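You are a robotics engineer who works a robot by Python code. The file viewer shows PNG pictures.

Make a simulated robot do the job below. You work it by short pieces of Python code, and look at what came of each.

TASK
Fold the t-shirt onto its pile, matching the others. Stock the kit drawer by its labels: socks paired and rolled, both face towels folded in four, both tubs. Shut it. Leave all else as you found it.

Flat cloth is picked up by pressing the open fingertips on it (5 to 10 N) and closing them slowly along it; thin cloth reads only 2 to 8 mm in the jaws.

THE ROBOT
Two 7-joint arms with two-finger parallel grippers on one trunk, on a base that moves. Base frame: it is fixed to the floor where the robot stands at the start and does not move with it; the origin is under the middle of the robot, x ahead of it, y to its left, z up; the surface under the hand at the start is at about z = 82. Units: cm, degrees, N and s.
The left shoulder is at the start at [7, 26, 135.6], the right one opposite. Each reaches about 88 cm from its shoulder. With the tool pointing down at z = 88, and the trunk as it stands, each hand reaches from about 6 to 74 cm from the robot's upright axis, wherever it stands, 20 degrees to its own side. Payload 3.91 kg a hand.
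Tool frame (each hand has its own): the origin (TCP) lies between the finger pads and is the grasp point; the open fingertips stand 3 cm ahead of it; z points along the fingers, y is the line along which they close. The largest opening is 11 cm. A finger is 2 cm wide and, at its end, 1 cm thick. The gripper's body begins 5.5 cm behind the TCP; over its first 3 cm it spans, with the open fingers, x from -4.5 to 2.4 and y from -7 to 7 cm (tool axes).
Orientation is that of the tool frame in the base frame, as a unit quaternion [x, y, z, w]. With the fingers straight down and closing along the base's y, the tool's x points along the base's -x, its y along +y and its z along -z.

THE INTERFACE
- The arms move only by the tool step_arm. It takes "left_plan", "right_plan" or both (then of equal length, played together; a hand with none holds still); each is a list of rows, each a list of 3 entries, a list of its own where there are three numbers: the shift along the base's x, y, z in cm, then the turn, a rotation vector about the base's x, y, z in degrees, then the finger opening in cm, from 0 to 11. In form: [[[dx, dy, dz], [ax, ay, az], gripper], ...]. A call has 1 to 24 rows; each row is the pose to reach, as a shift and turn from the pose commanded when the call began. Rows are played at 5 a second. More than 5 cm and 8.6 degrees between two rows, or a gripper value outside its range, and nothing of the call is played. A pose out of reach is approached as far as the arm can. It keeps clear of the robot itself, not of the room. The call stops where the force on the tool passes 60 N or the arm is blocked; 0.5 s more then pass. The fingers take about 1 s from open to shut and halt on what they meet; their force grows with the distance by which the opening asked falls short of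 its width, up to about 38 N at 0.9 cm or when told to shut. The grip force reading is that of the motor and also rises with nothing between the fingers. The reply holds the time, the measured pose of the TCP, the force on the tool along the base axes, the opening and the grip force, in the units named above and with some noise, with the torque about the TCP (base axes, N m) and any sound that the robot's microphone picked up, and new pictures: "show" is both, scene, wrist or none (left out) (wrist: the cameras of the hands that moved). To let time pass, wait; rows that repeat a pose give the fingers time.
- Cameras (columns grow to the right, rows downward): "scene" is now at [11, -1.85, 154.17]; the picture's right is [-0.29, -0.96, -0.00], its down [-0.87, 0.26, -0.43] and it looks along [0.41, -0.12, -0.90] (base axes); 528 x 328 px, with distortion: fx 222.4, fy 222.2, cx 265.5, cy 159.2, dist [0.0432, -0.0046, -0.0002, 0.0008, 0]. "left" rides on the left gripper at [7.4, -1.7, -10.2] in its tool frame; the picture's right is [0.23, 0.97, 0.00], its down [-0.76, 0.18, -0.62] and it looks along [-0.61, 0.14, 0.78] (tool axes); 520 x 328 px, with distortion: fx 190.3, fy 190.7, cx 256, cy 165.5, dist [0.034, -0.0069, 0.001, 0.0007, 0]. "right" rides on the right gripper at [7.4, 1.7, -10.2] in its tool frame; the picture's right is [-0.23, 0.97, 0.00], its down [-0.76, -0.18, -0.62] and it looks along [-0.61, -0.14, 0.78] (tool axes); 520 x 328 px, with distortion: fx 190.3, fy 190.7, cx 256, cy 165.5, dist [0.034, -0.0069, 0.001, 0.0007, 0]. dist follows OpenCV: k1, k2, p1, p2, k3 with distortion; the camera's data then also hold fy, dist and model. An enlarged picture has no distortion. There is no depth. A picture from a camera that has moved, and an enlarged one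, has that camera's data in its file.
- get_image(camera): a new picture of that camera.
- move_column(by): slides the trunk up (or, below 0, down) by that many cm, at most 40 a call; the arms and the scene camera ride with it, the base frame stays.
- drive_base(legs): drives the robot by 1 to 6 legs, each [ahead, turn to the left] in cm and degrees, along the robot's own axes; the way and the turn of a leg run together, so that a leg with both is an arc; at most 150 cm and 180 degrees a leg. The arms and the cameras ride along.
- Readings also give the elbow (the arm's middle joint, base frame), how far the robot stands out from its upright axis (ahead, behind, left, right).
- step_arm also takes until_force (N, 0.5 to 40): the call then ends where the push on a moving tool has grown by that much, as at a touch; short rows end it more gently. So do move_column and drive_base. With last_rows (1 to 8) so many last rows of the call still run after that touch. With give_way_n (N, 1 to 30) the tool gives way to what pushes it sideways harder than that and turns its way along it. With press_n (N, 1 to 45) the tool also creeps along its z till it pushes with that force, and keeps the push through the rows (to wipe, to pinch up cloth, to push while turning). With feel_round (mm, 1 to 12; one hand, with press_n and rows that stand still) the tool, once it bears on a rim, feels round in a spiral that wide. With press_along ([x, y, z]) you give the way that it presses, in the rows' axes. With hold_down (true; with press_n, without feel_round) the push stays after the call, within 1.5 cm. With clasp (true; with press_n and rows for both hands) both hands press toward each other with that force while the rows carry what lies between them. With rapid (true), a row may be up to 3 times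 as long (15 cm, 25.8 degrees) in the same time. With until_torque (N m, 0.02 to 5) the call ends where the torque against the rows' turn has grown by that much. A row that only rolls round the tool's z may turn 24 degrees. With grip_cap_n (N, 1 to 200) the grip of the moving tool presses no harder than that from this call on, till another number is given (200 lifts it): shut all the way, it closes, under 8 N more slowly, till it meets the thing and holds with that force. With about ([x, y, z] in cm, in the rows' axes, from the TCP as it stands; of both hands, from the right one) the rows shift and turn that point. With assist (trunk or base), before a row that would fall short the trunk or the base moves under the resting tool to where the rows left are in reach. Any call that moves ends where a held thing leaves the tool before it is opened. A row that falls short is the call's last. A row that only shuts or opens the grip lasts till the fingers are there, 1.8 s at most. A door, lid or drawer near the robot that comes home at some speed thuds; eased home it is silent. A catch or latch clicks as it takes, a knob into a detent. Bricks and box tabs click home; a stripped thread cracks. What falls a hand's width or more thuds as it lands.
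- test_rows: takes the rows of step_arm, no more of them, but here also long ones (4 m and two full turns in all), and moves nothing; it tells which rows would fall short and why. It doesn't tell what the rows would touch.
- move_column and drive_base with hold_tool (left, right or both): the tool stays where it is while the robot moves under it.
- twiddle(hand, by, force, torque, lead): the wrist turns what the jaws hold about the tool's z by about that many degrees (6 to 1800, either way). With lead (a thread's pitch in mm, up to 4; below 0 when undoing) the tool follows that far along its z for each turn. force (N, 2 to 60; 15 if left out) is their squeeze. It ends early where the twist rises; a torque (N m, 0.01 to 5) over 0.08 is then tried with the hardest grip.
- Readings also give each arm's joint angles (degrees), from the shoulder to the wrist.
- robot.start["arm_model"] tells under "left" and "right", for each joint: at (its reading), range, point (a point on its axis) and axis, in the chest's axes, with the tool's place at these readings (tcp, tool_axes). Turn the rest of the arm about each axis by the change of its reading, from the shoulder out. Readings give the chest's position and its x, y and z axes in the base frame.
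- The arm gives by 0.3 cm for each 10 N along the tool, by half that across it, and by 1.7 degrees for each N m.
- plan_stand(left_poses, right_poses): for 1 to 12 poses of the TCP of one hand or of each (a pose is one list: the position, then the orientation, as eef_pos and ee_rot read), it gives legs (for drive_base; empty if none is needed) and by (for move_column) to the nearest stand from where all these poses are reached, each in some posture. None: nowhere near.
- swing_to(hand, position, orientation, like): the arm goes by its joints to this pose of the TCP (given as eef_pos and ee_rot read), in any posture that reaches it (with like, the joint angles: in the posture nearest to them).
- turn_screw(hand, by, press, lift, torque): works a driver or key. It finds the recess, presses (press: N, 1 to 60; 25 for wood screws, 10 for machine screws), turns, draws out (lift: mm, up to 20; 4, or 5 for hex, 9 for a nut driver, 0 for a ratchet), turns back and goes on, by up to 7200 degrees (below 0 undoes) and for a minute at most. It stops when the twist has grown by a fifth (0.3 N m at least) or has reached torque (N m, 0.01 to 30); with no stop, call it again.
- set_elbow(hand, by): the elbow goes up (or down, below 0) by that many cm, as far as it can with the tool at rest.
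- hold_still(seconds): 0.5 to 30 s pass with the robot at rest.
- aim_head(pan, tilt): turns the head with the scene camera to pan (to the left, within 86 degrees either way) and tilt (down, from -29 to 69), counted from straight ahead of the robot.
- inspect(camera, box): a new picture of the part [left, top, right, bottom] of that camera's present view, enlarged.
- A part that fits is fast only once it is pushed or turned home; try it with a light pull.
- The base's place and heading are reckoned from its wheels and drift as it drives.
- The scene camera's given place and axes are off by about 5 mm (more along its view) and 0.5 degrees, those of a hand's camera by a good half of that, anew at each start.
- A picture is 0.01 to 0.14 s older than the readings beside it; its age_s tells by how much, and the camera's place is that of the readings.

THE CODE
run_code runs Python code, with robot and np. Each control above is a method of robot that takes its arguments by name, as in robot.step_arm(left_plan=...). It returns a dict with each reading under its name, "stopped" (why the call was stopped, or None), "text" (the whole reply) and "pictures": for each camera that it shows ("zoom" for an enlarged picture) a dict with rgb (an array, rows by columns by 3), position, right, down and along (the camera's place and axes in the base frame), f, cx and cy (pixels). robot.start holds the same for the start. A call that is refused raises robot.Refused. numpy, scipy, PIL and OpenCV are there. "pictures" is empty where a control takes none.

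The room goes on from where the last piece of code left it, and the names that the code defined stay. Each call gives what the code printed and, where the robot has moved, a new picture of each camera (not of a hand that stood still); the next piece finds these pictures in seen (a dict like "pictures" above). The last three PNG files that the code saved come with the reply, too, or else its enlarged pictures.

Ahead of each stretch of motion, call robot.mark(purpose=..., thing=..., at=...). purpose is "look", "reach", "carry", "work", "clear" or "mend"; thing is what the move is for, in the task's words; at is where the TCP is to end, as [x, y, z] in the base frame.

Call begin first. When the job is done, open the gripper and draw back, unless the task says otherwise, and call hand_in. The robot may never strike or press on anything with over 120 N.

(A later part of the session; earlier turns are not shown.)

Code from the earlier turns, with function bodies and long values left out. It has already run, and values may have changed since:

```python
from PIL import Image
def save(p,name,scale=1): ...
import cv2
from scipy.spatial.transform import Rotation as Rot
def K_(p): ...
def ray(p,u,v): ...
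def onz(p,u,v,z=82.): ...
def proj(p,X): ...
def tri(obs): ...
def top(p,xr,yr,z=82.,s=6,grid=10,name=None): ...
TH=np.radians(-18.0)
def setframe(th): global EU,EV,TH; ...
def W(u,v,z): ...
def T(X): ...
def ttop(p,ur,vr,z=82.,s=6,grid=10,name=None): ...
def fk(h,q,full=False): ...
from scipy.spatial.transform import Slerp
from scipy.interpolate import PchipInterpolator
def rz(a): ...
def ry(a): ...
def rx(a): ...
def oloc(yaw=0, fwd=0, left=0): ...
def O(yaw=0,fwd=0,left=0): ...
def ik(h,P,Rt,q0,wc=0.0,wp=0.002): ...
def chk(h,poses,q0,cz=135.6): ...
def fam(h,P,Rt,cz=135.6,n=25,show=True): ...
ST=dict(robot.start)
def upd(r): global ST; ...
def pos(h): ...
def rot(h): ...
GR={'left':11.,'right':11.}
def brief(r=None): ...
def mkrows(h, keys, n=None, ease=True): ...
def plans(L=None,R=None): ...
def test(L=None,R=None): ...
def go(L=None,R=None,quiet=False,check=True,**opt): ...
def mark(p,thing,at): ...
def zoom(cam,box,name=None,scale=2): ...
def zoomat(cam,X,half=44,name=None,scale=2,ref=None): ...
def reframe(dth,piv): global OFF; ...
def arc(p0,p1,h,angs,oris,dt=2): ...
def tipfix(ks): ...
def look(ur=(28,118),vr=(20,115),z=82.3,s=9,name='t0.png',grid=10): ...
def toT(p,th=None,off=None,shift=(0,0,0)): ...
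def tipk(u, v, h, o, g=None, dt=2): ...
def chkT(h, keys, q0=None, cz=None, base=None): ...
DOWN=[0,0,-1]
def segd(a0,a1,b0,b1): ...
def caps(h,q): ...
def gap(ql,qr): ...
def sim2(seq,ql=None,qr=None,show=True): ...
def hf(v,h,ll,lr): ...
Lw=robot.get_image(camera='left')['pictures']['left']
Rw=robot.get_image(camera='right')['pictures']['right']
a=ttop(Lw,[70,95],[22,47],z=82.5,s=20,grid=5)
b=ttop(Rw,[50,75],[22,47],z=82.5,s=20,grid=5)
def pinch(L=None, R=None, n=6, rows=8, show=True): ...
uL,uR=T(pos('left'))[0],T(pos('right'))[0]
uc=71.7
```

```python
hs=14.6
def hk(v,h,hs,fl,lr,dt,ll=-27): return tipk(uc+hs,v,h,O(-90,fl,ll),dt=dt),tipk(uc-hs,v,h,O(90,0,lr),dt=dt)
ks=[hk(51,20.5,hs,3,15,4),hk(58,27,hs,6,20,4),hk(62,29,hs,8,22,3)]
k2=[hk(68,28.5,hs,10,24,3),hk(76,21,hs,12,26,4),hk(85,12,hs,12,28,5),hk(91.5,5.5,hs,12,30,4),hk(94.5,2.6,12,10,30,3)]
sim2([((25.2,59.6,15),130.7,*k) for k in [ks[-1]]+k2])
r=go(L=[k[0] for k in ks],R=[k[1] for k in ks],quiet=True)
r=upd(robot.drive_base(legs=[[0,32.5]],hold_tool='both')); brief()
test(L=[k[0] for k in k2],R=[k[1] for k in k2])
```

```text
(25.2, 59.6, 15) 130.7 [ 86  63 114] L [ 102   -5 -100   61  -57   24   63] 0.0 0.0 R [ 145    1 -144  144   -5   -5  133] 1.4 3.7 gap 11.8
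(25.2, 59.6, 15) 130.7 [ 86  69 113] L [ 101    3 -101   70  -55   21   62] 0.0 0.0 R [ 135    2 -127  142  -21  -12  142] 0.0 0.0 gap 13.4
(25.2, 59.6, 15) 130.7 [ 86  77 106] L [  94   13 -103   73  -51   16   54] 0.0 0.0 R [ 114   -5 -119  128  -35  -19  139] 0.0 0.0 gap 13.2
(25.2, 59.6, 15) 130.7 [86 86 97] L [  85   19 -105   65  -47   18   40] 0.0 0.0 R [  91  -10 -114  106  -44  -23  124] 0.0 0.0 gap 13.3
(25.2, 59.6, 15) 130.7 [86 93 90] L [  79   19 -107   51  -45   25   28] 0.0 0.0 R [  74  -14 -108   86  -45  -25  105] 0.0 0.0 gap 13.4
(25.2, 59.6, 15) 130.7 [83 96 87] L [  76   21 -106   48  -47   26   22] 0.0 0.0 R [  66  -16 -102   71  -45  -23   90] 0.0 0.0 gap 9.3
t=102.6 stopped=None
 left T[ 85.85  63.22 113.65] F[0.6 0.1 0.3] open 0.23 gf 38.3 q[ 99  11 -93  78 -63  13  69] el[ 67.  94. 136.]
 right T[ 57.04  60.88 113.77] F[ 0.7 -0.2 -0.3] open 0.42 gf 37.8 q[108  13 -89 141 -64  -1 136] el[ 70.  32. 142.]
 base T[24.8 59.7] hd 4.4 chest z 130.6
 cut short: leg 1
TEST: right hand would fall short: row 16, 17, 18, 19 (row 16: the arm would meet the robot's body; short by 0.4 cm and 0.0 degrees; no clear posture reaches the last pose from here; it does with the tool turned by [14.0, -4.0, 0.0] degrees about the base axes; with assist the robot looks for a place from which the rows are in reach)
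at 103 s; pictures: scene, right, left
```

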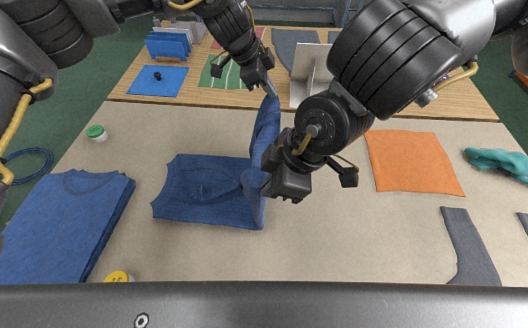

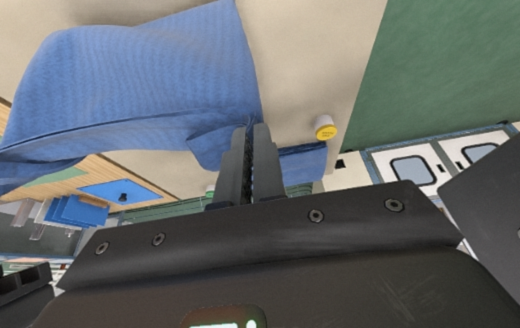

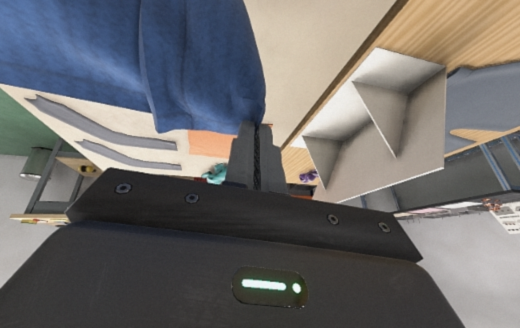

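```python
ks=[hk(68,28.5,hs,10,24,3),hk(76,21,hs,12,26,5)]
go(L=[k[0] for k in ks],R=[k[1] for k in ks],quiet=True)
r=upd(robot.drive_base(legs=[[0,12.5]],hold_tool='both')); brief()
ks=[hk(85,12,hs,12,28,5),hk(91.5,5.5,hs-0.3,12,30,5)]
r=go(L=[k[0] for k in ks],R=[k[1] for k in ks])
zz=look(ur=(45,100),vr=(50,115),z=83)
```

```text
t=107.9 stopped=None
 left T[ 85.71  77.31 105.62] F[ 0.8 -0.2  0.3] open 0.23 gf 38.0 q[ 92  10 -97  68 -56  14  49] el[ 59. 101. 131.]
 right T[ 57.14  74.65 105.72] F[ 0.4  0.3 -0.2] open 0.42 gf 37.6 q[ 96   3 -98 130 -64 -21 139] el[ 75.  49. 134.]
 base T[25.1 59.6] hd 16.8 chest z 130.6
t=110.5 stopped=None
 left T[85.34 92.75 90.1 ] F[ 1.  -0.4  0.8] open 0.23 gf 38.1 q[  79   16 -107   47  -46   26   26] el[ 57. 104. 122.]
 right T[57.37 89.99 90.08] F[-0.2 -0.5 -0.2] open 0.42 gf 38.3 q[  74  -12 -108   88  -45  -26  106] el[ 69.  57. 120.]
 base T[25.1 59.6] hd 16.7 chest z 130.5
 left joints allow a turn about the tool's z of: [230.0, -190.0]
 right joints allow a turn about the tool's z of: [100.0, -300.0]
at 111 s; pictures: scene, right, left, t0.png
```

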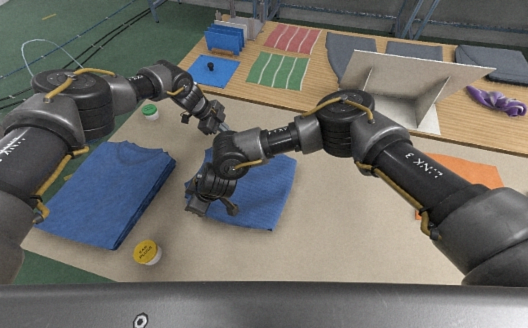

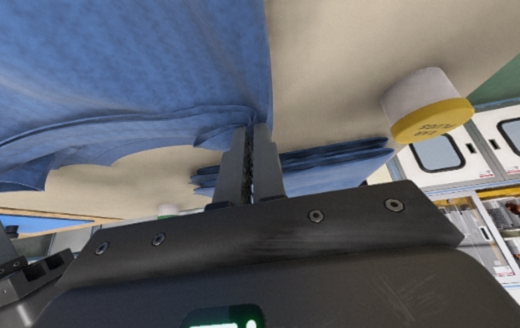

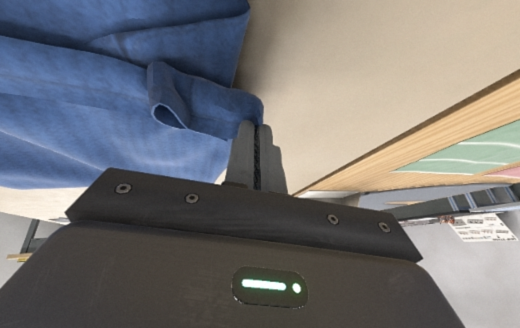

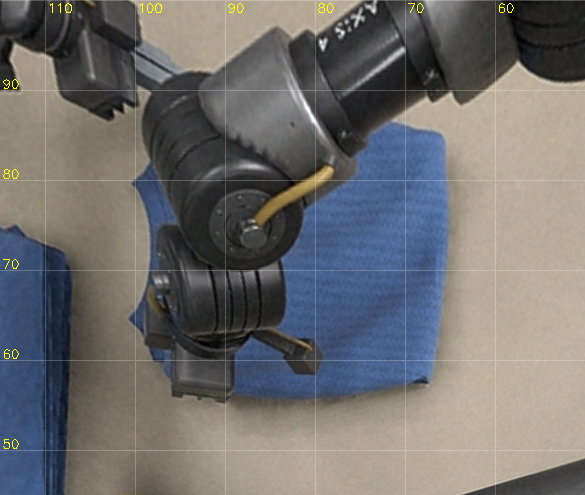

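```python
ks=[hk(93,4.5,12.5,10,30,3),hk(94.8,3.2,10.8,6,28,4),hk(95.2,2.2,10.6,5,28,2)]
r=go(L=[k[0] for k in ks],R=[k[1] for k in ks],quiet=True)
mark('clear','t-shirt',W(82,85,97))
r=go(L=[tipk(uc+10.6,95.2,2.4,O(-90,5,-27),2.5,dt=4),tipk(uc+10.8,95.2,6,O(-90,5,-27),3,dt=2),tipk(uc+11,88,13,O(-90,3,-22),4,dt=5)],
     R=[tipk(uc-10.6,95.2,2.4,O(90,0,28),2.5,dt=4),tipk(uc-10.8,95,6,O(90,0,28),3,dt=2),tipk(uc-11,82,12,O(90,0,18),4,dt=5)])
zz=look(ur=(45,100),vr=(50,115),z=83)
```

```text
t=116.4 stopped=None
 left T[82.62 89.05 97.75] F[ 0.8 -0.1  0.5] open 4.06 gf 0.0 q[  89   14 -108   60  -58   26   35] el[ 58. 104. 129.]
 right T[60.71 81.12 96.81] F[-0.1 -0.6 -0.3] open 3.98 gf 0.0 q[  86   -5 -103  102  -63  -16  120] el[ 73.  53. 127.]
 base T[25.1 59.6] hd 16.7 chest z 130.6
 left joints allow a turn about the tool's z of: [230.0, -150.0]
 right joints allow a turn about the tool's z of: [50.0, -290.0]
at 116 s; pictures: scene, right, left, t0.png
```

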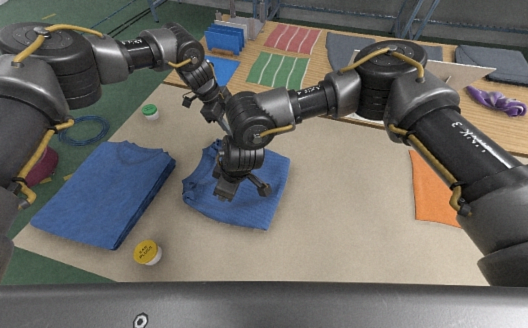

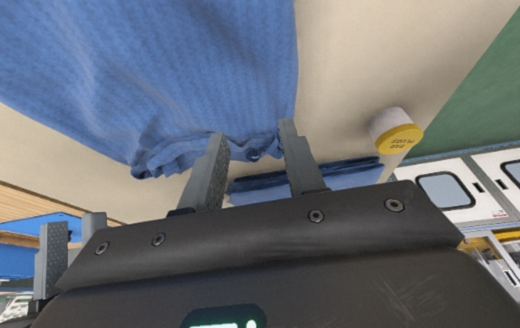

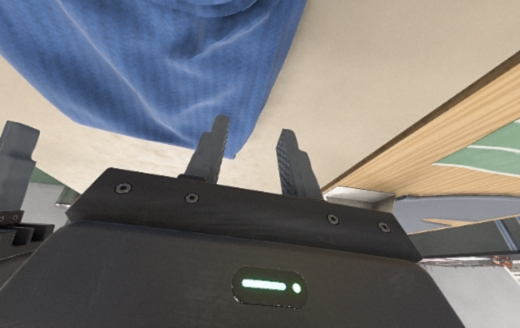

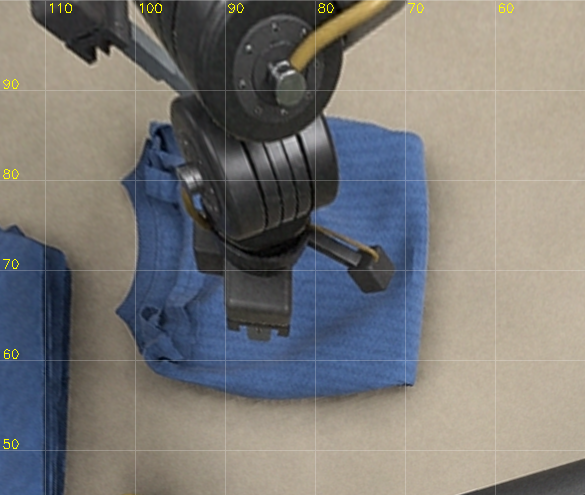

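```python
zp2=zoom('scene',[10,110,200,275],'pile.png'); 
ttop(zp2,[30,85],[95,145],z=85,s=12,grid=5,name='t1.png')
def fe(v,h,dt=3,g=None): return tipk(82.5,v,h,O(-180),g,dt=dt),tipk(60,v,h,O(180),g,dt=dt)
sim2([((25.1,59.6,hd),130.6,*fe(71,1)) for hd in (10,0,-10)])
mark('reach','t-shirt',W(82.5,71,86))
r=upd(robot.drive_base(legs=[[0,-17]]))
brief()
r=go(L=[tipk(82.5,69,10,O(-145,0,-8),4.5,dt=6),tipk(82.5,69,7,O(-180),5,dt=6)],R=[tipk(60,69,10,O(128,0,8),4.5,dt=6),tipk(60,69,7,O(180),5,dt=7)])
Lw=robot.get_image(camera='left')['pictures']['left']; Rw=robot.get_image(camera='right')['pictures']['right']
a=ttop(Lw,[65,95],[60,105],z=83.3,s=12,grid=5); b=ttop(Rw,[45,75],[60,105],z=83.3,s=12,grid=5)
Image.fromarray(np.vstack([a,b])).save('t0.png')
```

```text
(25.1, 59.6, 10) 130.6 [83 71 86] L [  82  -12 -129   49  -56   17  -31] 0.0 0.0 R [  81  -13 -120   94  -63  -10   27] 0.0 0.0 gap 2.7
(25.1, 59.6, 0) 130.6 [83 71 86] L [  83    6 -120   67  -59    5  -26] 0.0 0.0 R [  77  -21 -115   82  -69  -10   15] 0.0 0.0 gap 6.8
(25.1, 59.6, -10) 130.6 [83 71 86] L [  82   22 -116   81  -61   -3  -20] 0.0 0.0 R [ 60 -23 -94  72 -84 -28  -7] 0.9 3.8 gap 8.2
t=118.0 stopped=None
 left T[88.65 70.98 97.77] F[ 0.6 -0.2  0.6] open 4.06 gf 0.0 q[  89   14 -108   60  -58   26   35] el[ 69.  92. 129.]
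 right T[65.37 69.82 96.86] F[ 0.3 -0.1  0. ] open 3.98 gf 0.0 q[  86   -5 -103  102  -63  -16  120] el[ 69.  40. 127.]
 base T[24.9 60.3] hd 0.0 chest z 130.5
Traceback (most recent call last):
  File "code37", line 9, in <module>
    r=go(L=[tipk(82.5,69,10,O(-145,0,-8),4.5,dt=6),tipk(82.5,69,7,O(-180),5,dt=6)],R=[tipk(60,69,10,O(128,0,8),4.5,dt=6),tipk(60,69,7,O(180),5,dt=7)])
  File "code11", line 44, in go
    r=upd(robot.step_arm(**kw,**opt))
          ~~~~~~~~~~~~~~^^^^^^^^^^^^
Refused: row 1 steps farther than a row can; nothing moved
at 118 s; pictures: scene, right, left, pile.png, t1.png
```

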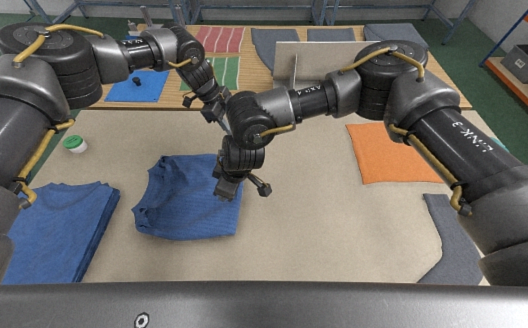

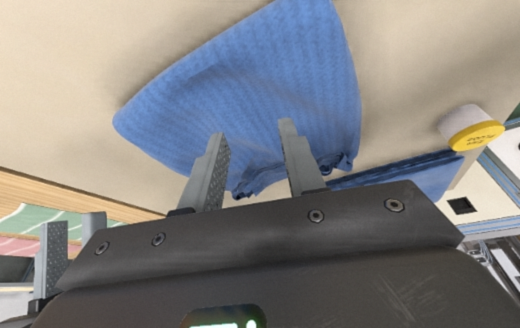

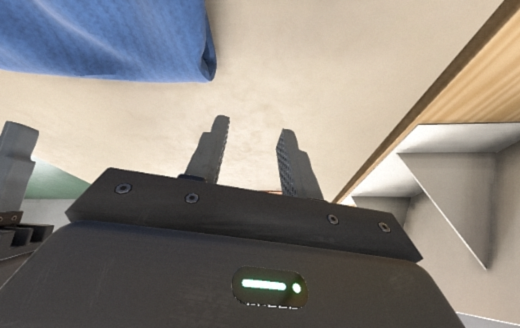

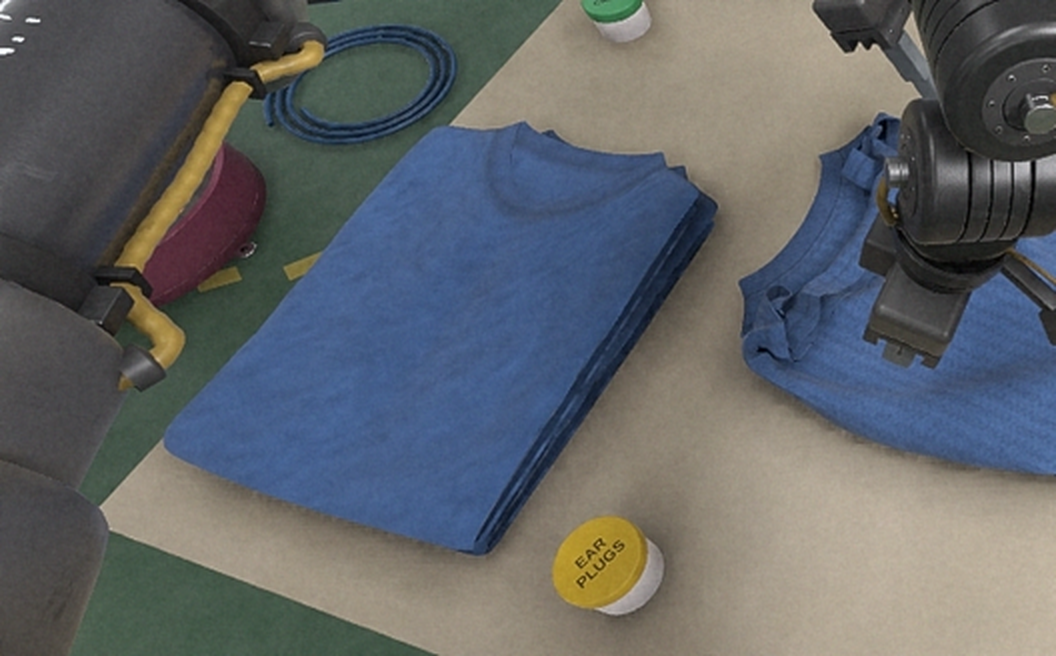

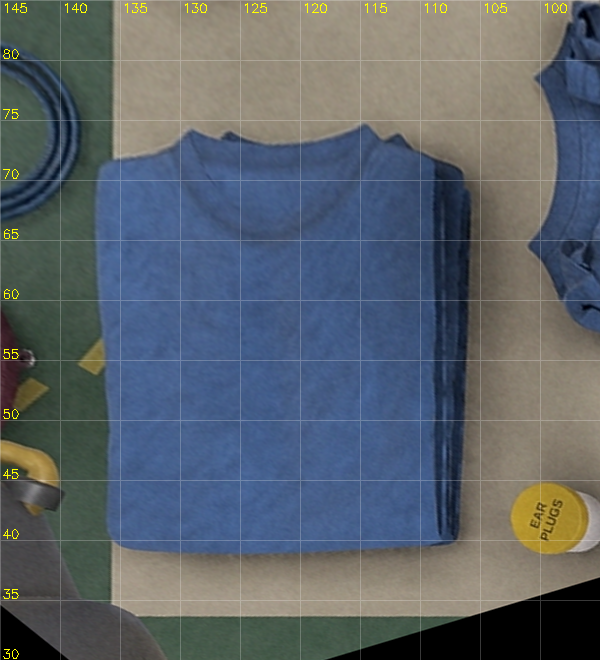

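```python
def absrows(h,keys,f=1.0):
    p0,r0=pos(h),rot(h); ts=[0];Ps=[p0];Rs=[r0];Gs=[GR[h]]
    for P,Rk,g,dt in keys:
        ts.append(ts[-1]+dt*f); Ps.append(Ps[-1] if P is None else np.array(P,float)); Rs.append(Rs[-1] if Rk is None else Rk); Gs.append(Gs[-1] if g is None else g)
    ts=np.array(ts,float); Ps=np.array(Ps); tt=np.minimum(np.arange(1,int(np.ceil(ts[-1]-1e-6))+1),ts[-1])
    Pi=PchipInterpolator(ts,Ps)(tt) if len(ts)>2 else Ps[0]+np.outer(tt/ts[-1],Ps[1]-Ps[0])
    Ri=Slerp(ts,Rot.concatenate(Rs))(tt); Gi=np.interp(tt,ts,Gs)
    return [(p0,r0,GR[h])]+[(Pi[i],Ri[i],float(np.clip(Gi[i],0,11))) for i in range(len(tt))]
def over(A): return max(max(np.linalg.norm(b[0]-a[0])/4.9,np.degrees((b[1]*a[1].inv()).magnitude())/8.4) for a,b in zip(A[:-1],A[1:]))
def build(L,R,rapid=False):
    f=1.0
    for _ in range(10):
        A={h:absrows(h,k,f) for h,k in (('left',L),('right',R)) if k}
        o=max(over(a) for a in A.values())/(3 if rapid else 1)
        if o<=1: break
        f*=o*1.02
    n=max(len(a) for a in A.values())
    for h in A: A[h]+= [A[h][-1]]*(n-len(A[h]))
    return A,n-1
def rel(A,i0,idx): return {h+'_plan':[[(a[i][0]-a[i0][0]).tolist(),(a[i][1]*a[i0][1].inv()).as_rotvec(degrees=True).tolist(),a[i][2]] for i in idx] for h,a in A.items()}
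def test(L=None,R=None,say=True):
    A,n=build(L,R); idx=sorted(set(np.round(np.linspace(1,n,min(n,24))).astype(int)))
    t=robot.test_rows(**rel(A,0,idx))['text']
    if say: print('TEST(%d rows):'%n,t)
    return t
def go(L=None,R=None,quiet=False,check=True,**opt):
    if check:
        t=test(L,R,False)
        if 'every row is in reach' not in t: raise RuntimeError(t)
    A,n=build(L,R,opt.get('rapid',False)); nc=int(np.ceil(n/24)); cuts=np.round(np.linspace(0,n,nc+1)).astype(int)
    for i0,i1 in zip(cuts[:-1],cuts[1:]):
        r=upd(robot.step_arm(**rel(A,i0,range(i0+1,i1+1)),**opt))
        for h in A: GR[h]=A[h][i1][2]
        if r['stopped']: print('STOPPED',r['stopped']); break
    if not quiet: brief(r)
    return r
r=go(L=[tipk(84.5,69.5,10,O(-145,0,-8),4.5,dt=6),tipk(82.5,69.5,7,O(-180),5,dt=6)],R=[tipk(62,69.5,10,O(128,0,8),4.5,dt=6),tipk(60,69.5,7,O(180),5,dt=6)])
Lw=robot.get_image(camera='left')['pictures']['left']; Rw=robot.get_image(camera='right')['pictures']['right']
a=ttop(Lw,[70,95],[60,105],z=83.3,s=14,grid=5); b=ttop(Rw,[48,73],[60,105],z=83.3,s=14,grid=5)
Image.fromarray(np.vstack([a,b])).save('t0.png')
zz=look(ur=(45,100),vr=(50,115),z=83.3,name='t1.png')
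```

```text
t=121.2 stopped=None
 left T[82.51 69.43 91.96] F[ 0.5 -0.5  1. ] open 4.94 gf 0.0 q[  93    4 -126   75  -56   12  -16] el[ 70.  86. 131.]
 right T[59.99 69.4  92.  ] F[-0.4 -0.4  0. ] open 4.90 gf 0.0 q[  88  -20 -113   94  -68   -4   23] el[ 67.  49. 128.]
 base T[24.9 60.3] hd 0.1 chest z 130.4
 left joints allow a turn about the tool's z of: [170.0, -200.0]
 right joints allow a turn about the tool's z of: [150.0, -200.0]
at 121 s; pictures: scene, right, left, t0.png, t1.png
```

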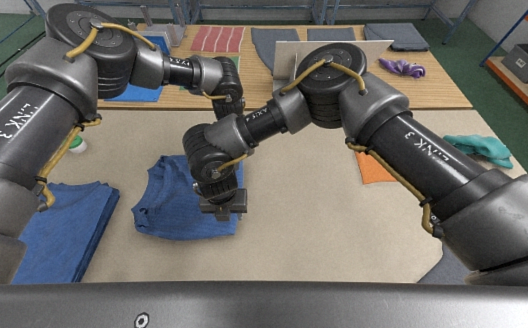

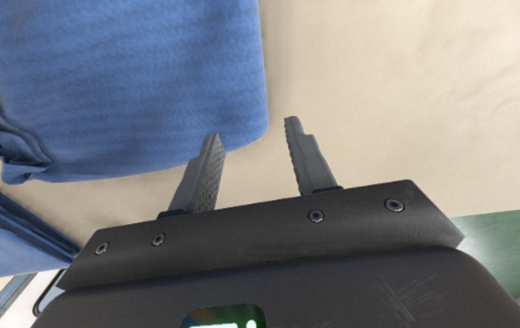

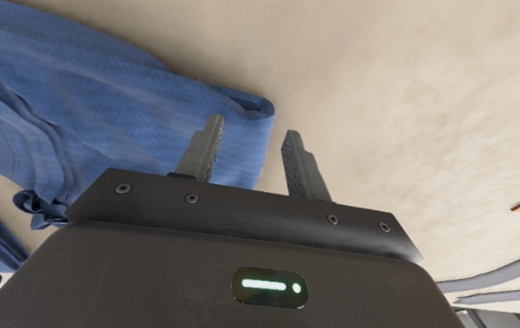

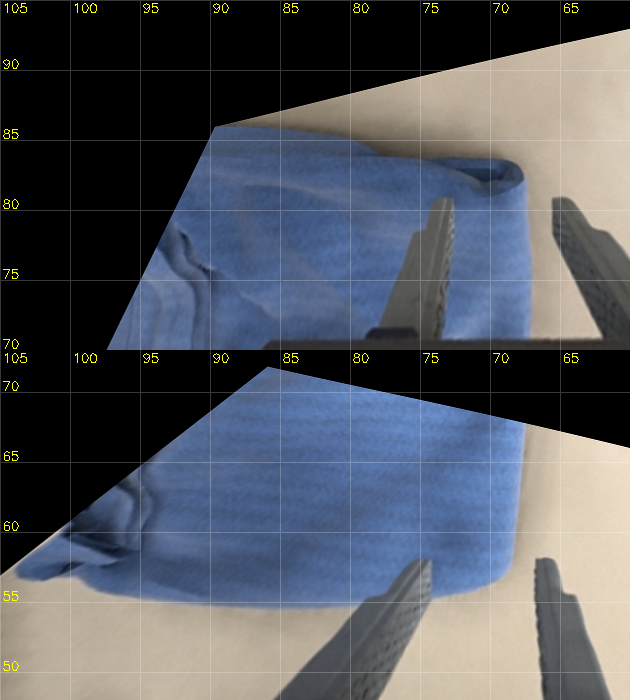

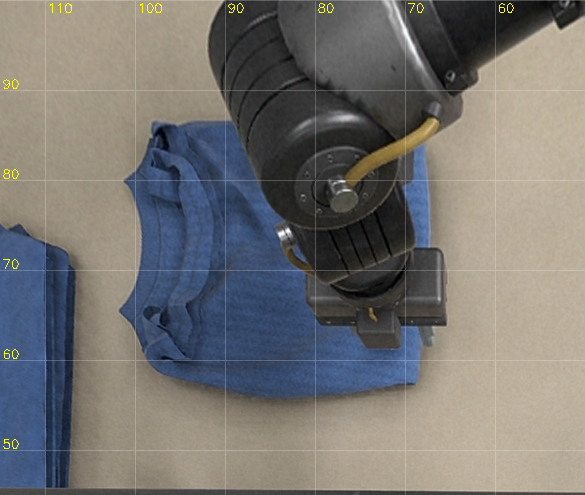

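```python
go(L=[tipk(82.0,70.7,2.2,O(-180),5.5,dt=4)],R=[tipk(59.8,71.2,2.2,O(180),5.5,dt=4)],quiet=True)
go(L=[(None,None,None,3)],R=[(None,None,None,3)],press_n=9,press_along=DOWN,check=False,quiet=True)
r=pinch(L=np.zeros(3),R=np.zeros(3),n=9,rows=11)
```

```text
t=129.0 stopped=None
 left T[81.95 70.65 85.96] F[-1.2 -0.9  8.6] open 0.78 gf 34.8 q[  86    4 -129   69  -52    9  -20] el[ 70.  86. 126.]
 right T[59.72 71.26 85.86] F[-0.6 -1.1  9.2] open 1.09 gf 35.2 q[  78  -23 -117   82  -67   -8   16] el[ 65.  51. 122.]
 base T[24.9 60.3] hd 0.1 chest z 130.5
 left_mean force: [-0.15, -0.36, 7.89]
 right_mean force: [0.56, 0.21, 8.65]
 left joints allow a turn about the tool's z of: [160.0, -210.0]
 right joints allow a turn about the tool's z of: [160.0, -190.0]
at 129 s; pictures: scene, right, left, zl.png, zr.png
```

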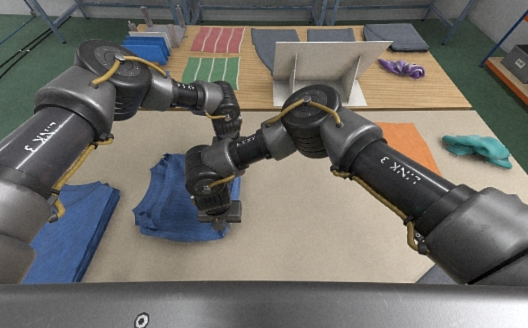

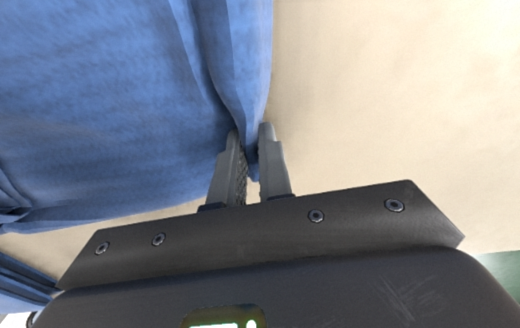

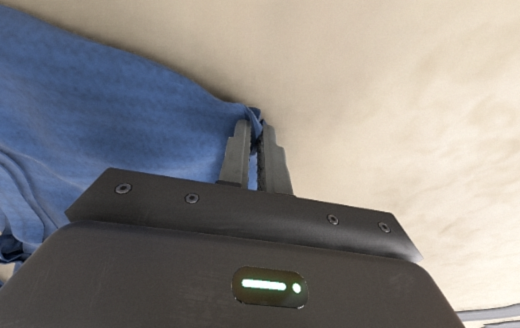

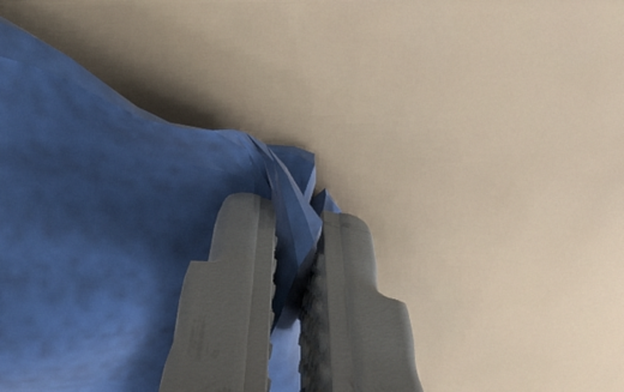

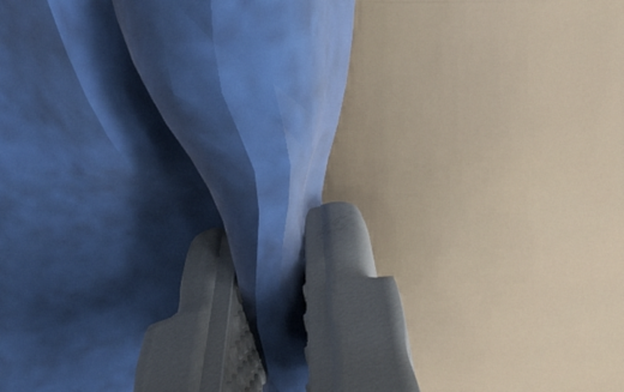

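```python
l0,r0=T(pos('left')),T(pos('right')); span=np.linalg.norm((l0-r0)[:2]); print(span)
def pair(mu,mv,h,rotd,tilt,dt=4,sp=None,g=None,hdl=0):
    sp=sp or span; d=np.array([np.cos(np.radians(rotd)),np.sin(np.radians(rotd))])*sp/2
    o=rz(rotd)*O(180,0,-tilt)
    return tipk(mu+d[0],mv+d[1],h+hdl,o,g,dt),tipk(mu-d[0],mv-d[1],h-hdl,o,g,dt)
ks1=[pair(70.9,71.2,4,0,0,2),pair(71,72.5,11,3,0,4),pair(71.5,75,21,14,0,5)]
ks2=[pair(72,75,37,35,10,4),pair(73,71,43,65,25,5),pair(74,62,46,90,40,5)]
b=(24.9,60.3,0)
q=sim2([(b,130.5,*k) for k in ks1]+[(b,141.5,*k) for k in ks2])
sim2([((8,118,0),141.5,*k) for k in [pair(57,118,46,90,40),pair(74,122.5,41,90,40),pair(58,122.5,22,90,45),pair(41,122.5,5.5,90,50)]],q[0],q[1])
mark('carry','t-shirt',W(41,122.5,89))
r=go(L=[k[0] for k in ks1],R=[k[1] for k in ks1],quiet=True)
r=upd(robot.move_column(by=11))
r=go(L=[k[0] for k in ks2],R=[k[1] for k in ks2])
```

```text
22.23162162326447
(24.9, 60.3, 0) 130.5 [82 71 89] L [  87    6 -121   72  -59    7  -22] 0.0 0.0 R [  81  -20 -113   88  -70   -8   18] 0.0 0.0 gap 7.0
(24.9, 60.3, 0) 130.5 [82 73 96] L [  95   11 -118   80  -64    9  -17] 0.0 0.0 R [  92  -21 -109   94  -70    1   22] 0.0 0.0 gap 7.8
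(24.9, 60.3, 0) 130.5 [ 82  78 106] L [ 107   17 -119   88  -67   17   -6] 0.0 0.0 R [ 108  -20 -104   98  -67   14   15] 0.0 0.0 gap 7.8
(24.9, 60.3, 0) 141.5 [ 81  82 122] L [ 113   32 -115  101  -64   14   15] 0.0 0.0 R [ 121  -21 -107  100  -67   23   -5] 0.0 0.0 gap 7.8
(24.9, 60.3, 0) 141.5 [ 77  82 128] L [ 121   40 -111  124  -63   -3   60] 0.0 0.0 R [ 133  -15 -111  115  -67   14  -31] 0.0 0.0 gap 7.8
(24.9, 60.3, 0) 141.5 [ 72  73 130] L [ 134    9 -119  139  -67  -18  126] 0.0 0.0 R [ 135    3 -119  135  -66  -16  -52] 0.0 0.0 gap 7.8
(8, 118, 0) 141.5 [ 55 129 130] L [ 136    5 -120  137  -65  -17  127] 0.0 0.0 R [ 136    5 -120  137  -65  -17  -53] 0.0 0.0 gap 7.8
(8, 118, 0) 141.5 [ 72 134 125] L [ 117   18 -123  104  -57  -21   84] 0.0 0.0 R [ 117    4 -122   97  -58  -17  -88] 0.0 0.0 gap 7.8
(8, 118, 0) 141.5 [ 56 134 106] L [  96   -3 -143  126  -77  -60  141] 0.0 0.1 R [  96  -15 -138  117  -78  -49  -36] 0.0 0.1 gap 1.4
(8, 118, 0) 141.5 [ 39 134  89] L [  45   19 -124  114  -54 -108   86] 0.0 0.0 R [  61  -16 -147  103  -84  -71  -33] 3.3 13.4 gap 7.7
t=138.0 stopped=None
 left T[ 72.01  72.91 130.41] F[ 0.4 -1.   0.3] open 0.68 gf 30.9 q[ 135    9 -119  140  -68  -17  126] el[ 60.  89. 167.]
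 right T[ 72.04  50.59 130.4 ] F[ 0.5  0.3 -1.1] open 0.97 gf 30.8 q[ 133    4 -115  135  -70  -15  -52] el[ 61.  34. 166.]
 base T[24.9 60.3] hd 0.1 chest z 141.6
 left joints allow a turn about the tool's z of: [300.0, -40.0]
 right joints allow a turn about the tool's z of: [220.0, -120.0]
at 138 s; pictures: scene, right, left
```

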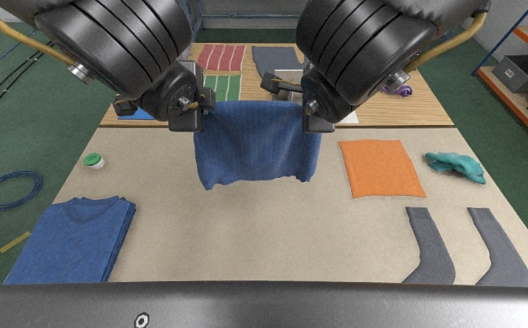

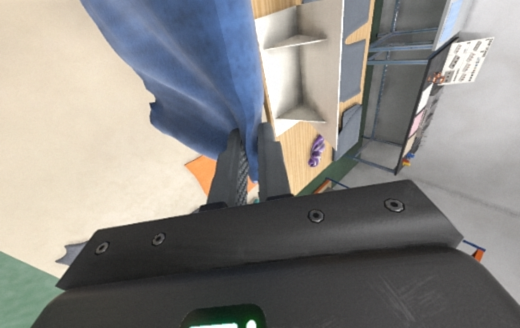

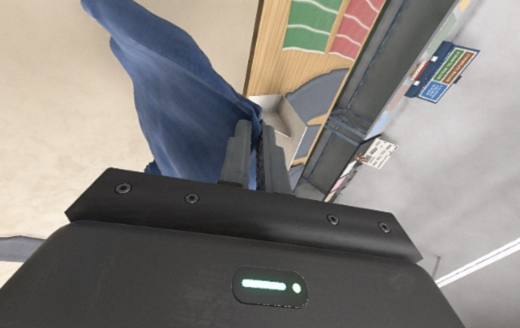

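```python
zs=zoom('scene',[170,85,350,200],'zs.png',2); zl=zoom('left',[40,0,330,200],'zl.png',1.6); zr=zoom('right',[40,0,330,200],'zr.png',1.6)
p=toT(seen['scene'])
for uv in [(208,190),(305,182),(255,180),(197,140),(320,140)]:
    w=ray(p,*uv); o=p['position']; print(uv,[np.round(o+w*(uu-o[0])/w[0],1) for uu in (70,74,78)])
```

```text
(208, 190) [array([70. , 77.7, 98.2]), array([74. , 79.9, 90.4]), array([78. , 82.1, 82.6])]
(305, 182) [array([ 70. ,  47.8, 103. ]), array([74. , 46.4, 95.9]), array([78. , 44.9, 88.7])]
(255, 180) [array([ 70. ,  62.7, 104.3]), array([74. , 63. , 97.3]), array([78. , 63.4, 90.3])]
(197, 140) [array([ 70. ,  75.1, 122.6]), array([ 74. ,  76.9, 117.8]), array([ 78. ,  78.8, 113.1])]
(320, 140) [array([ 70. ,  47.3, 122.4]), array([ 74. ,  45.7, 117.7]), array([ 78. ,  44.2, 112.9])]
at 140 s; pictures: zs.png, zl.png, zr.png
```

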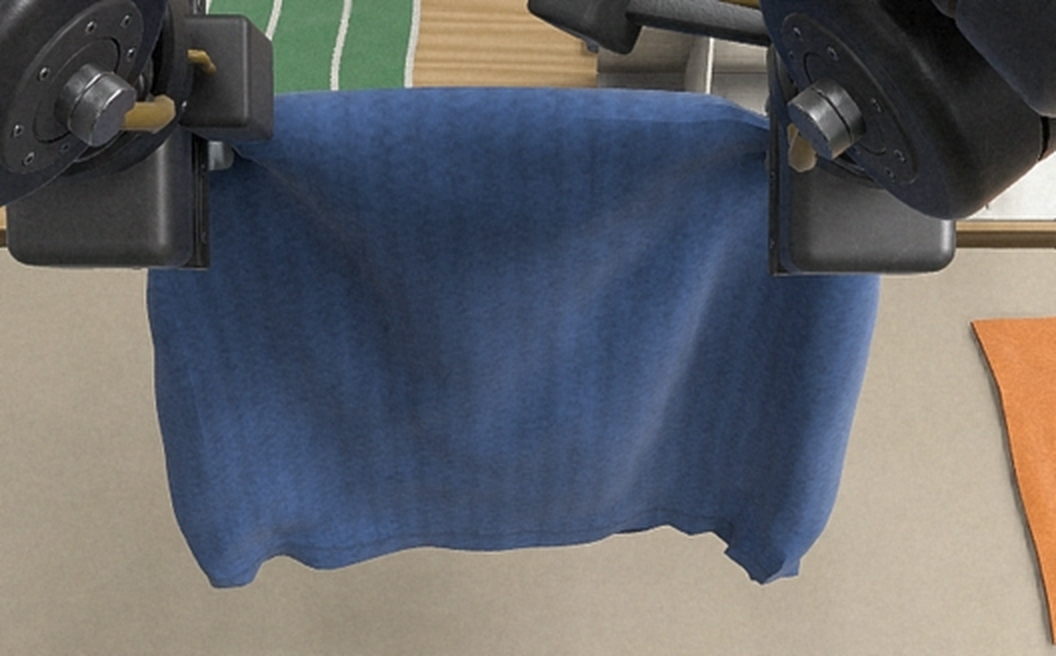

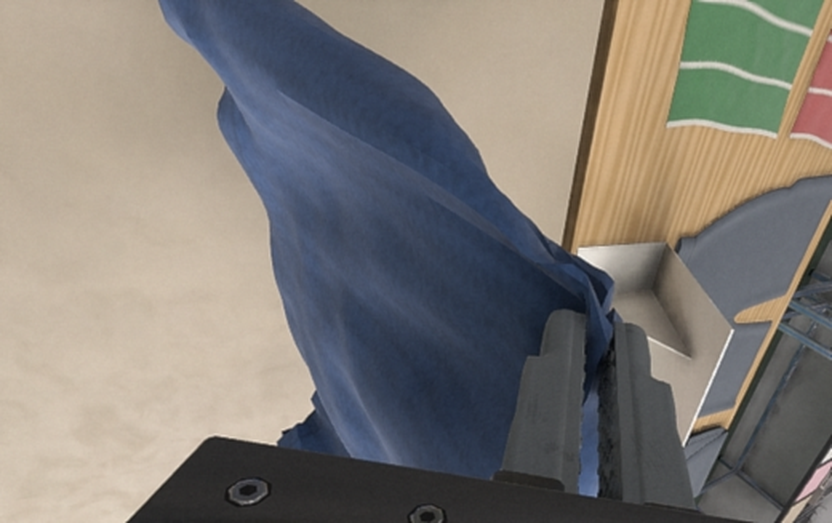

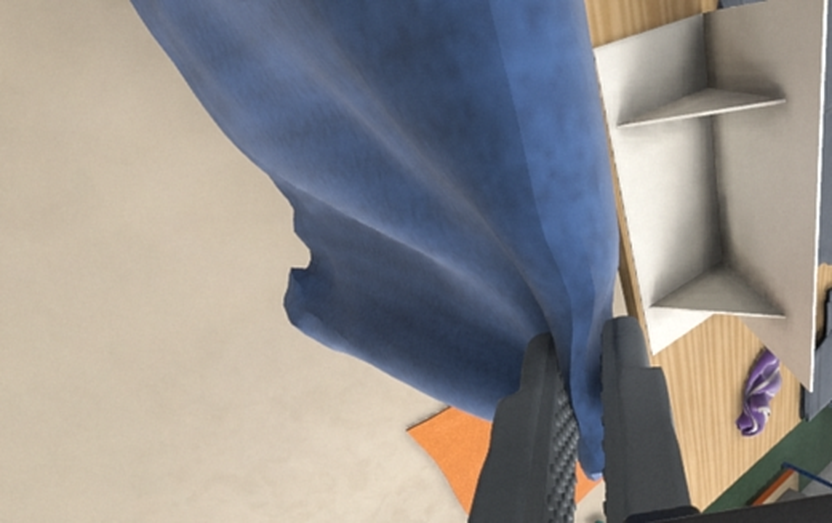

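```python
for a,b in [((765,583),(288,300)),((725,548),(292,268)),((668,525),(292,198))]:
    X,e=tri([(zs,a[0]/2,a[1]/2),(zr,b[0]/1.6,b[1]/1.6)]); print(T(X),e)
r=upd(robot.drive_base(legs=[[-24,0],[0,90],[53,0],[11,-90]])); brief()
ttop(robot.get_image(camera='scene')['pictures']['scene'],[25,115],[75,150],z=82,s=9,name='t0.png')
```

```text
[ 69.37  48.71 100.91] [0.13023583516830556, 0.13023583516829118]
[ 70.38  50.86 102.97] [0.011241636795635095, 0.011241636795641618]
[ 72.62  53.86 101.53] [0.24089091749016125, 0.24089091749015049]
t=152.3 stopped=None
 left T[ 56.37 129.84 130.46] F[ 0.5 -0.9  0.3] open 0.62 gf 28.7 q[ 134    9 -118  140  -68  -18  126] el[ 45. 146. 167.]
 right T[ 55.55 107.53 130.43] F[ 0.4  0.5 -0.6] open 0.92 gf 29.4 q[ 133    4 -114  135  -70  -15  -52] el[ 44.  91. 166.]
 base T[  9.2 118.6] hd -2.4 chest z 141.6
at 152 s; pictures: scene, right, left, t0.png
```

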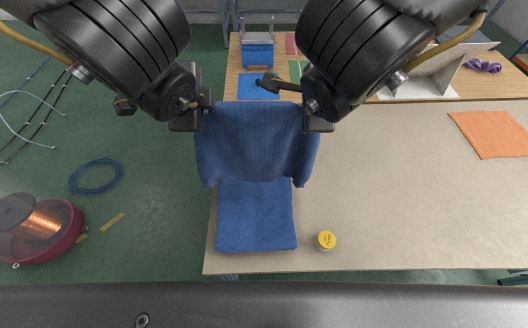

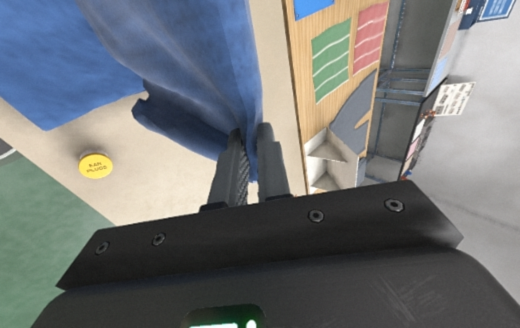

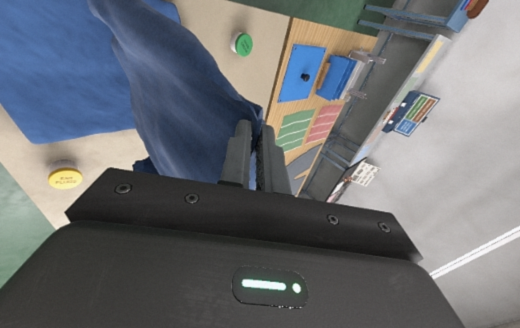

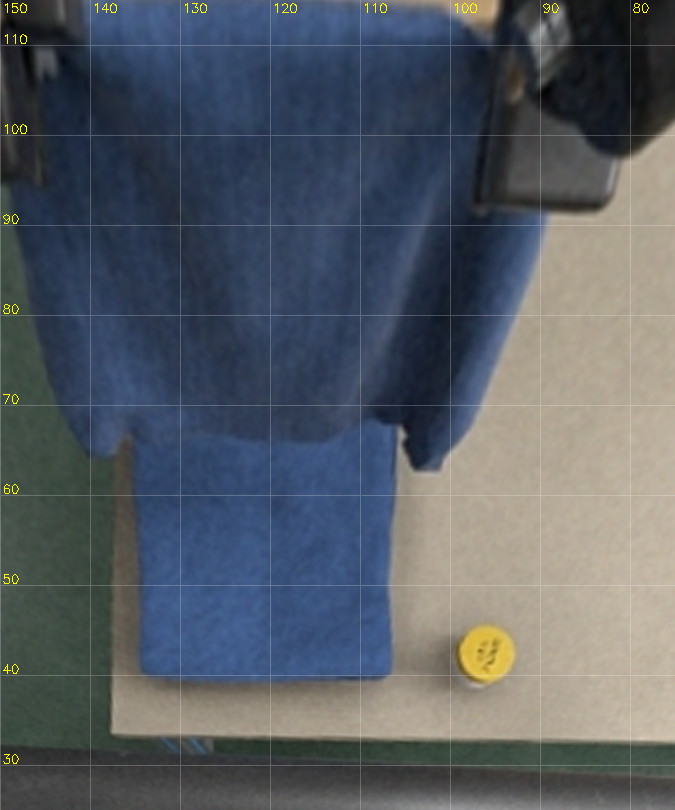

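```python
zq=zoom('scene',[170,170,346,280],'zs.png',2)
def fitedge(p,u0,vs,z=82,rng_=4):
    # table's front edge: beige above, darker below
    out=[]
    for v in vs:
        us=np.arange(u0-rng_,u0+rng_,0.05); uv=proj(p,np.array([W(u,v,z) for u in us])).astype(np.float32)
        c=cv2.remap(p['rgb'],uv[None,:,0],uv[None,:,1],cv2.INTER_LINEAR)[0].astype(float)[:,0]
        hi=np.median(c[-30:]); lo=np.median(c[:20]); i=np.where(c<(hi+lo)/2)[0]
        if len(i) and hi-lo>25: out.append((v,us[i[-1]]))
    return np.array(out)
Sx=robot.get_image(camera='scene')['pictures']['scene']
e=fitedge(Sx,33,np.arange(40,136,5),rng_=2.5); k=np.polyfit(e[:,0],e[:,1],1); print(e.T,k,np.degrees(k[0]))
reframe(-np.degrees(k[0]),(40,121))
ttop(zq,[30,70],[90,145],z=85,s=16,grid=5,name='t0.png')
```

```text
[[ 40.    45.    50.    55.    60.    65.    70.    75.    80.    85.    90.    95.   100.   105.   110.   115.   120.   125.   130.   135.  ]
 [ 32.1   32.25  32.2   32.45  32.45  32.5   32.55  32.5   32.55  32.65  32.65  32.8   32.8   32.8   32.9   32.95  33.05  33.15  33.15  33.25]] [ 0.01 31.73] 0.6229300539542674
at 156 s; pictures: zs.png, t0.png
```

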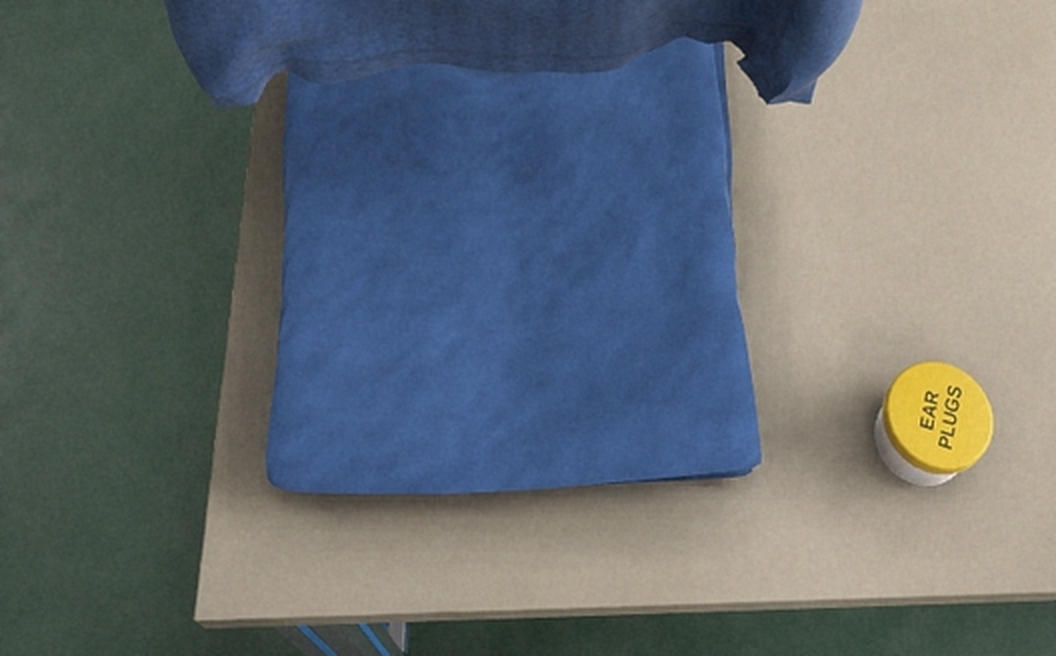

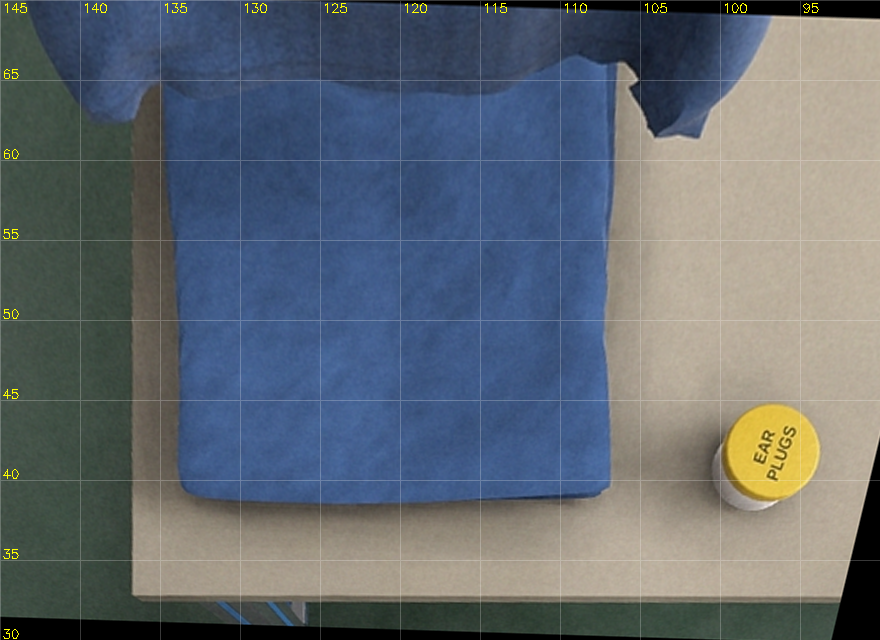

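```python
vm=119.9
def lay(u,z,t,dt,v=vm): return pair(u,v,z-82,90,t,dt)
k1=[lay(70,126.5,40,5,vm+0.3),lay(79.5,123.5,40,6,vm+0.5)]
k2=[lay(76.5,119.5,40,3,vm+0.5),lay(70,115.3,40,4,vm+0.4),lay(64,110.7,40,3,vm+0.3),lay(52,98.5,40,7,vm+0.1),lay(43.5,90.8,40,5),lay(40,88.2,40,3)]
test(L=[k[0] for k in k1+k2],R=[k[1] for k in k1+k2])
b=ST['robot x, y, heading']; bb=(*T([b[0],b[1],0])[:2],b[2]-np.degrees(TH))
q=sim2([(tuple(np.round(bb,1)),141.5,*k) for k in k1+k2])
```

```text
TEST(36 rows): left hand would fall short: row 19, 20, 21, 22, 23, 24 (row 19: joint 3, 5 at its end (1 is at the shoulder); short by 2.5 cm and 0.0 degrees; another posture of the arm reaches the last pose; with assist the robot looks for a place from which the rows are in reach)
right hand would fall short: row 20, 21, 22, 23, 24 (row 20: joint 2, 3, 5 at its end (1 is at the shoulder); short by 3.3 cm and 0.0 degrees; another posture of the arm reaches the last pose; with assist the robot looks for a place from which the rows are in reach)
(np.float64(9.2), np.float64(118.3), np.float64(-1.7)) 141.5 [ 68 131 129] L [ 125   16 -121  116  -63  -19   98] 0.0 0.0 R [ 123    7 -119  109  -62  -16  -81] 0.0 0.0 gap 7.8
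(np.float64(9.2), np.float64(118.3), np.float64(-1.7)) 141.5 [ 78 132 126] L [ 114   17 -119   94  -58  -18   78] 0.0 0.0 R [ 113    6 -118   86  -58  -15 -102] 0.0 0.0 gap 7.8
(np.float64(9.2), np.float64(118.3), np.float64(-1.7)) 141.5 [ 75 132 122] L [ 109   18 -117  101  -61  -26   82] 0.0 0.0 R [ 108    8 -116   93  -61  -23  -97] 0.0 0.0 gap 7.8
(np.float64(9.2), np.float64(118.3), np.float64(-1.7)) 141.5 [ 68 131 118] L [ 107   17 -120  114  -65  -35   97] 0.0 0.0 R [ 106    7 -119  107  -65  -31  -83] 0.0 0.0 gap 7.8
(np.float64(9.2), np.float64(118.3), np.float64(-1.7)) 141.5 [ 62 131 113] L [ 104   10 -127  123  -69  -43  115] 0.0 0.0 R [ 104    2 -124  116  -69  -39  -66] 0.0 0.0 gap 7.1
(np.float64(9.2), np.float64(118.3), np.float64(-1.7)) 141.5 [ 50 131 101] L [  87  -13 -147  127  -84  -56  160] 0.4 2.4 R [  87  -21 -145  122  -83  -53  -22] 0.0 0.1 gap -0.5
(np.float64(9.2), np.float64(118.3), np.float64(-1.7)) 141.5 [ 42 131  93] L [  71   -9 -147  120  -84  -65  153] 2.0 9.7 R [  72  -19 -147  116  -84  -58  -25] 1.4 7.6 gap 0.3
(np.float64(9.2), np.float64(118.3), np.float64(-1.7)) 141.5 [ 38 131  90] L [  64   -7 -147  117  -84  -71  150] 2.5 11.6 R [  65  -16 -147  113  -84  -63  -29] 2.1 10.0 gap 1.6
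at 156 s; pictures: scene
```

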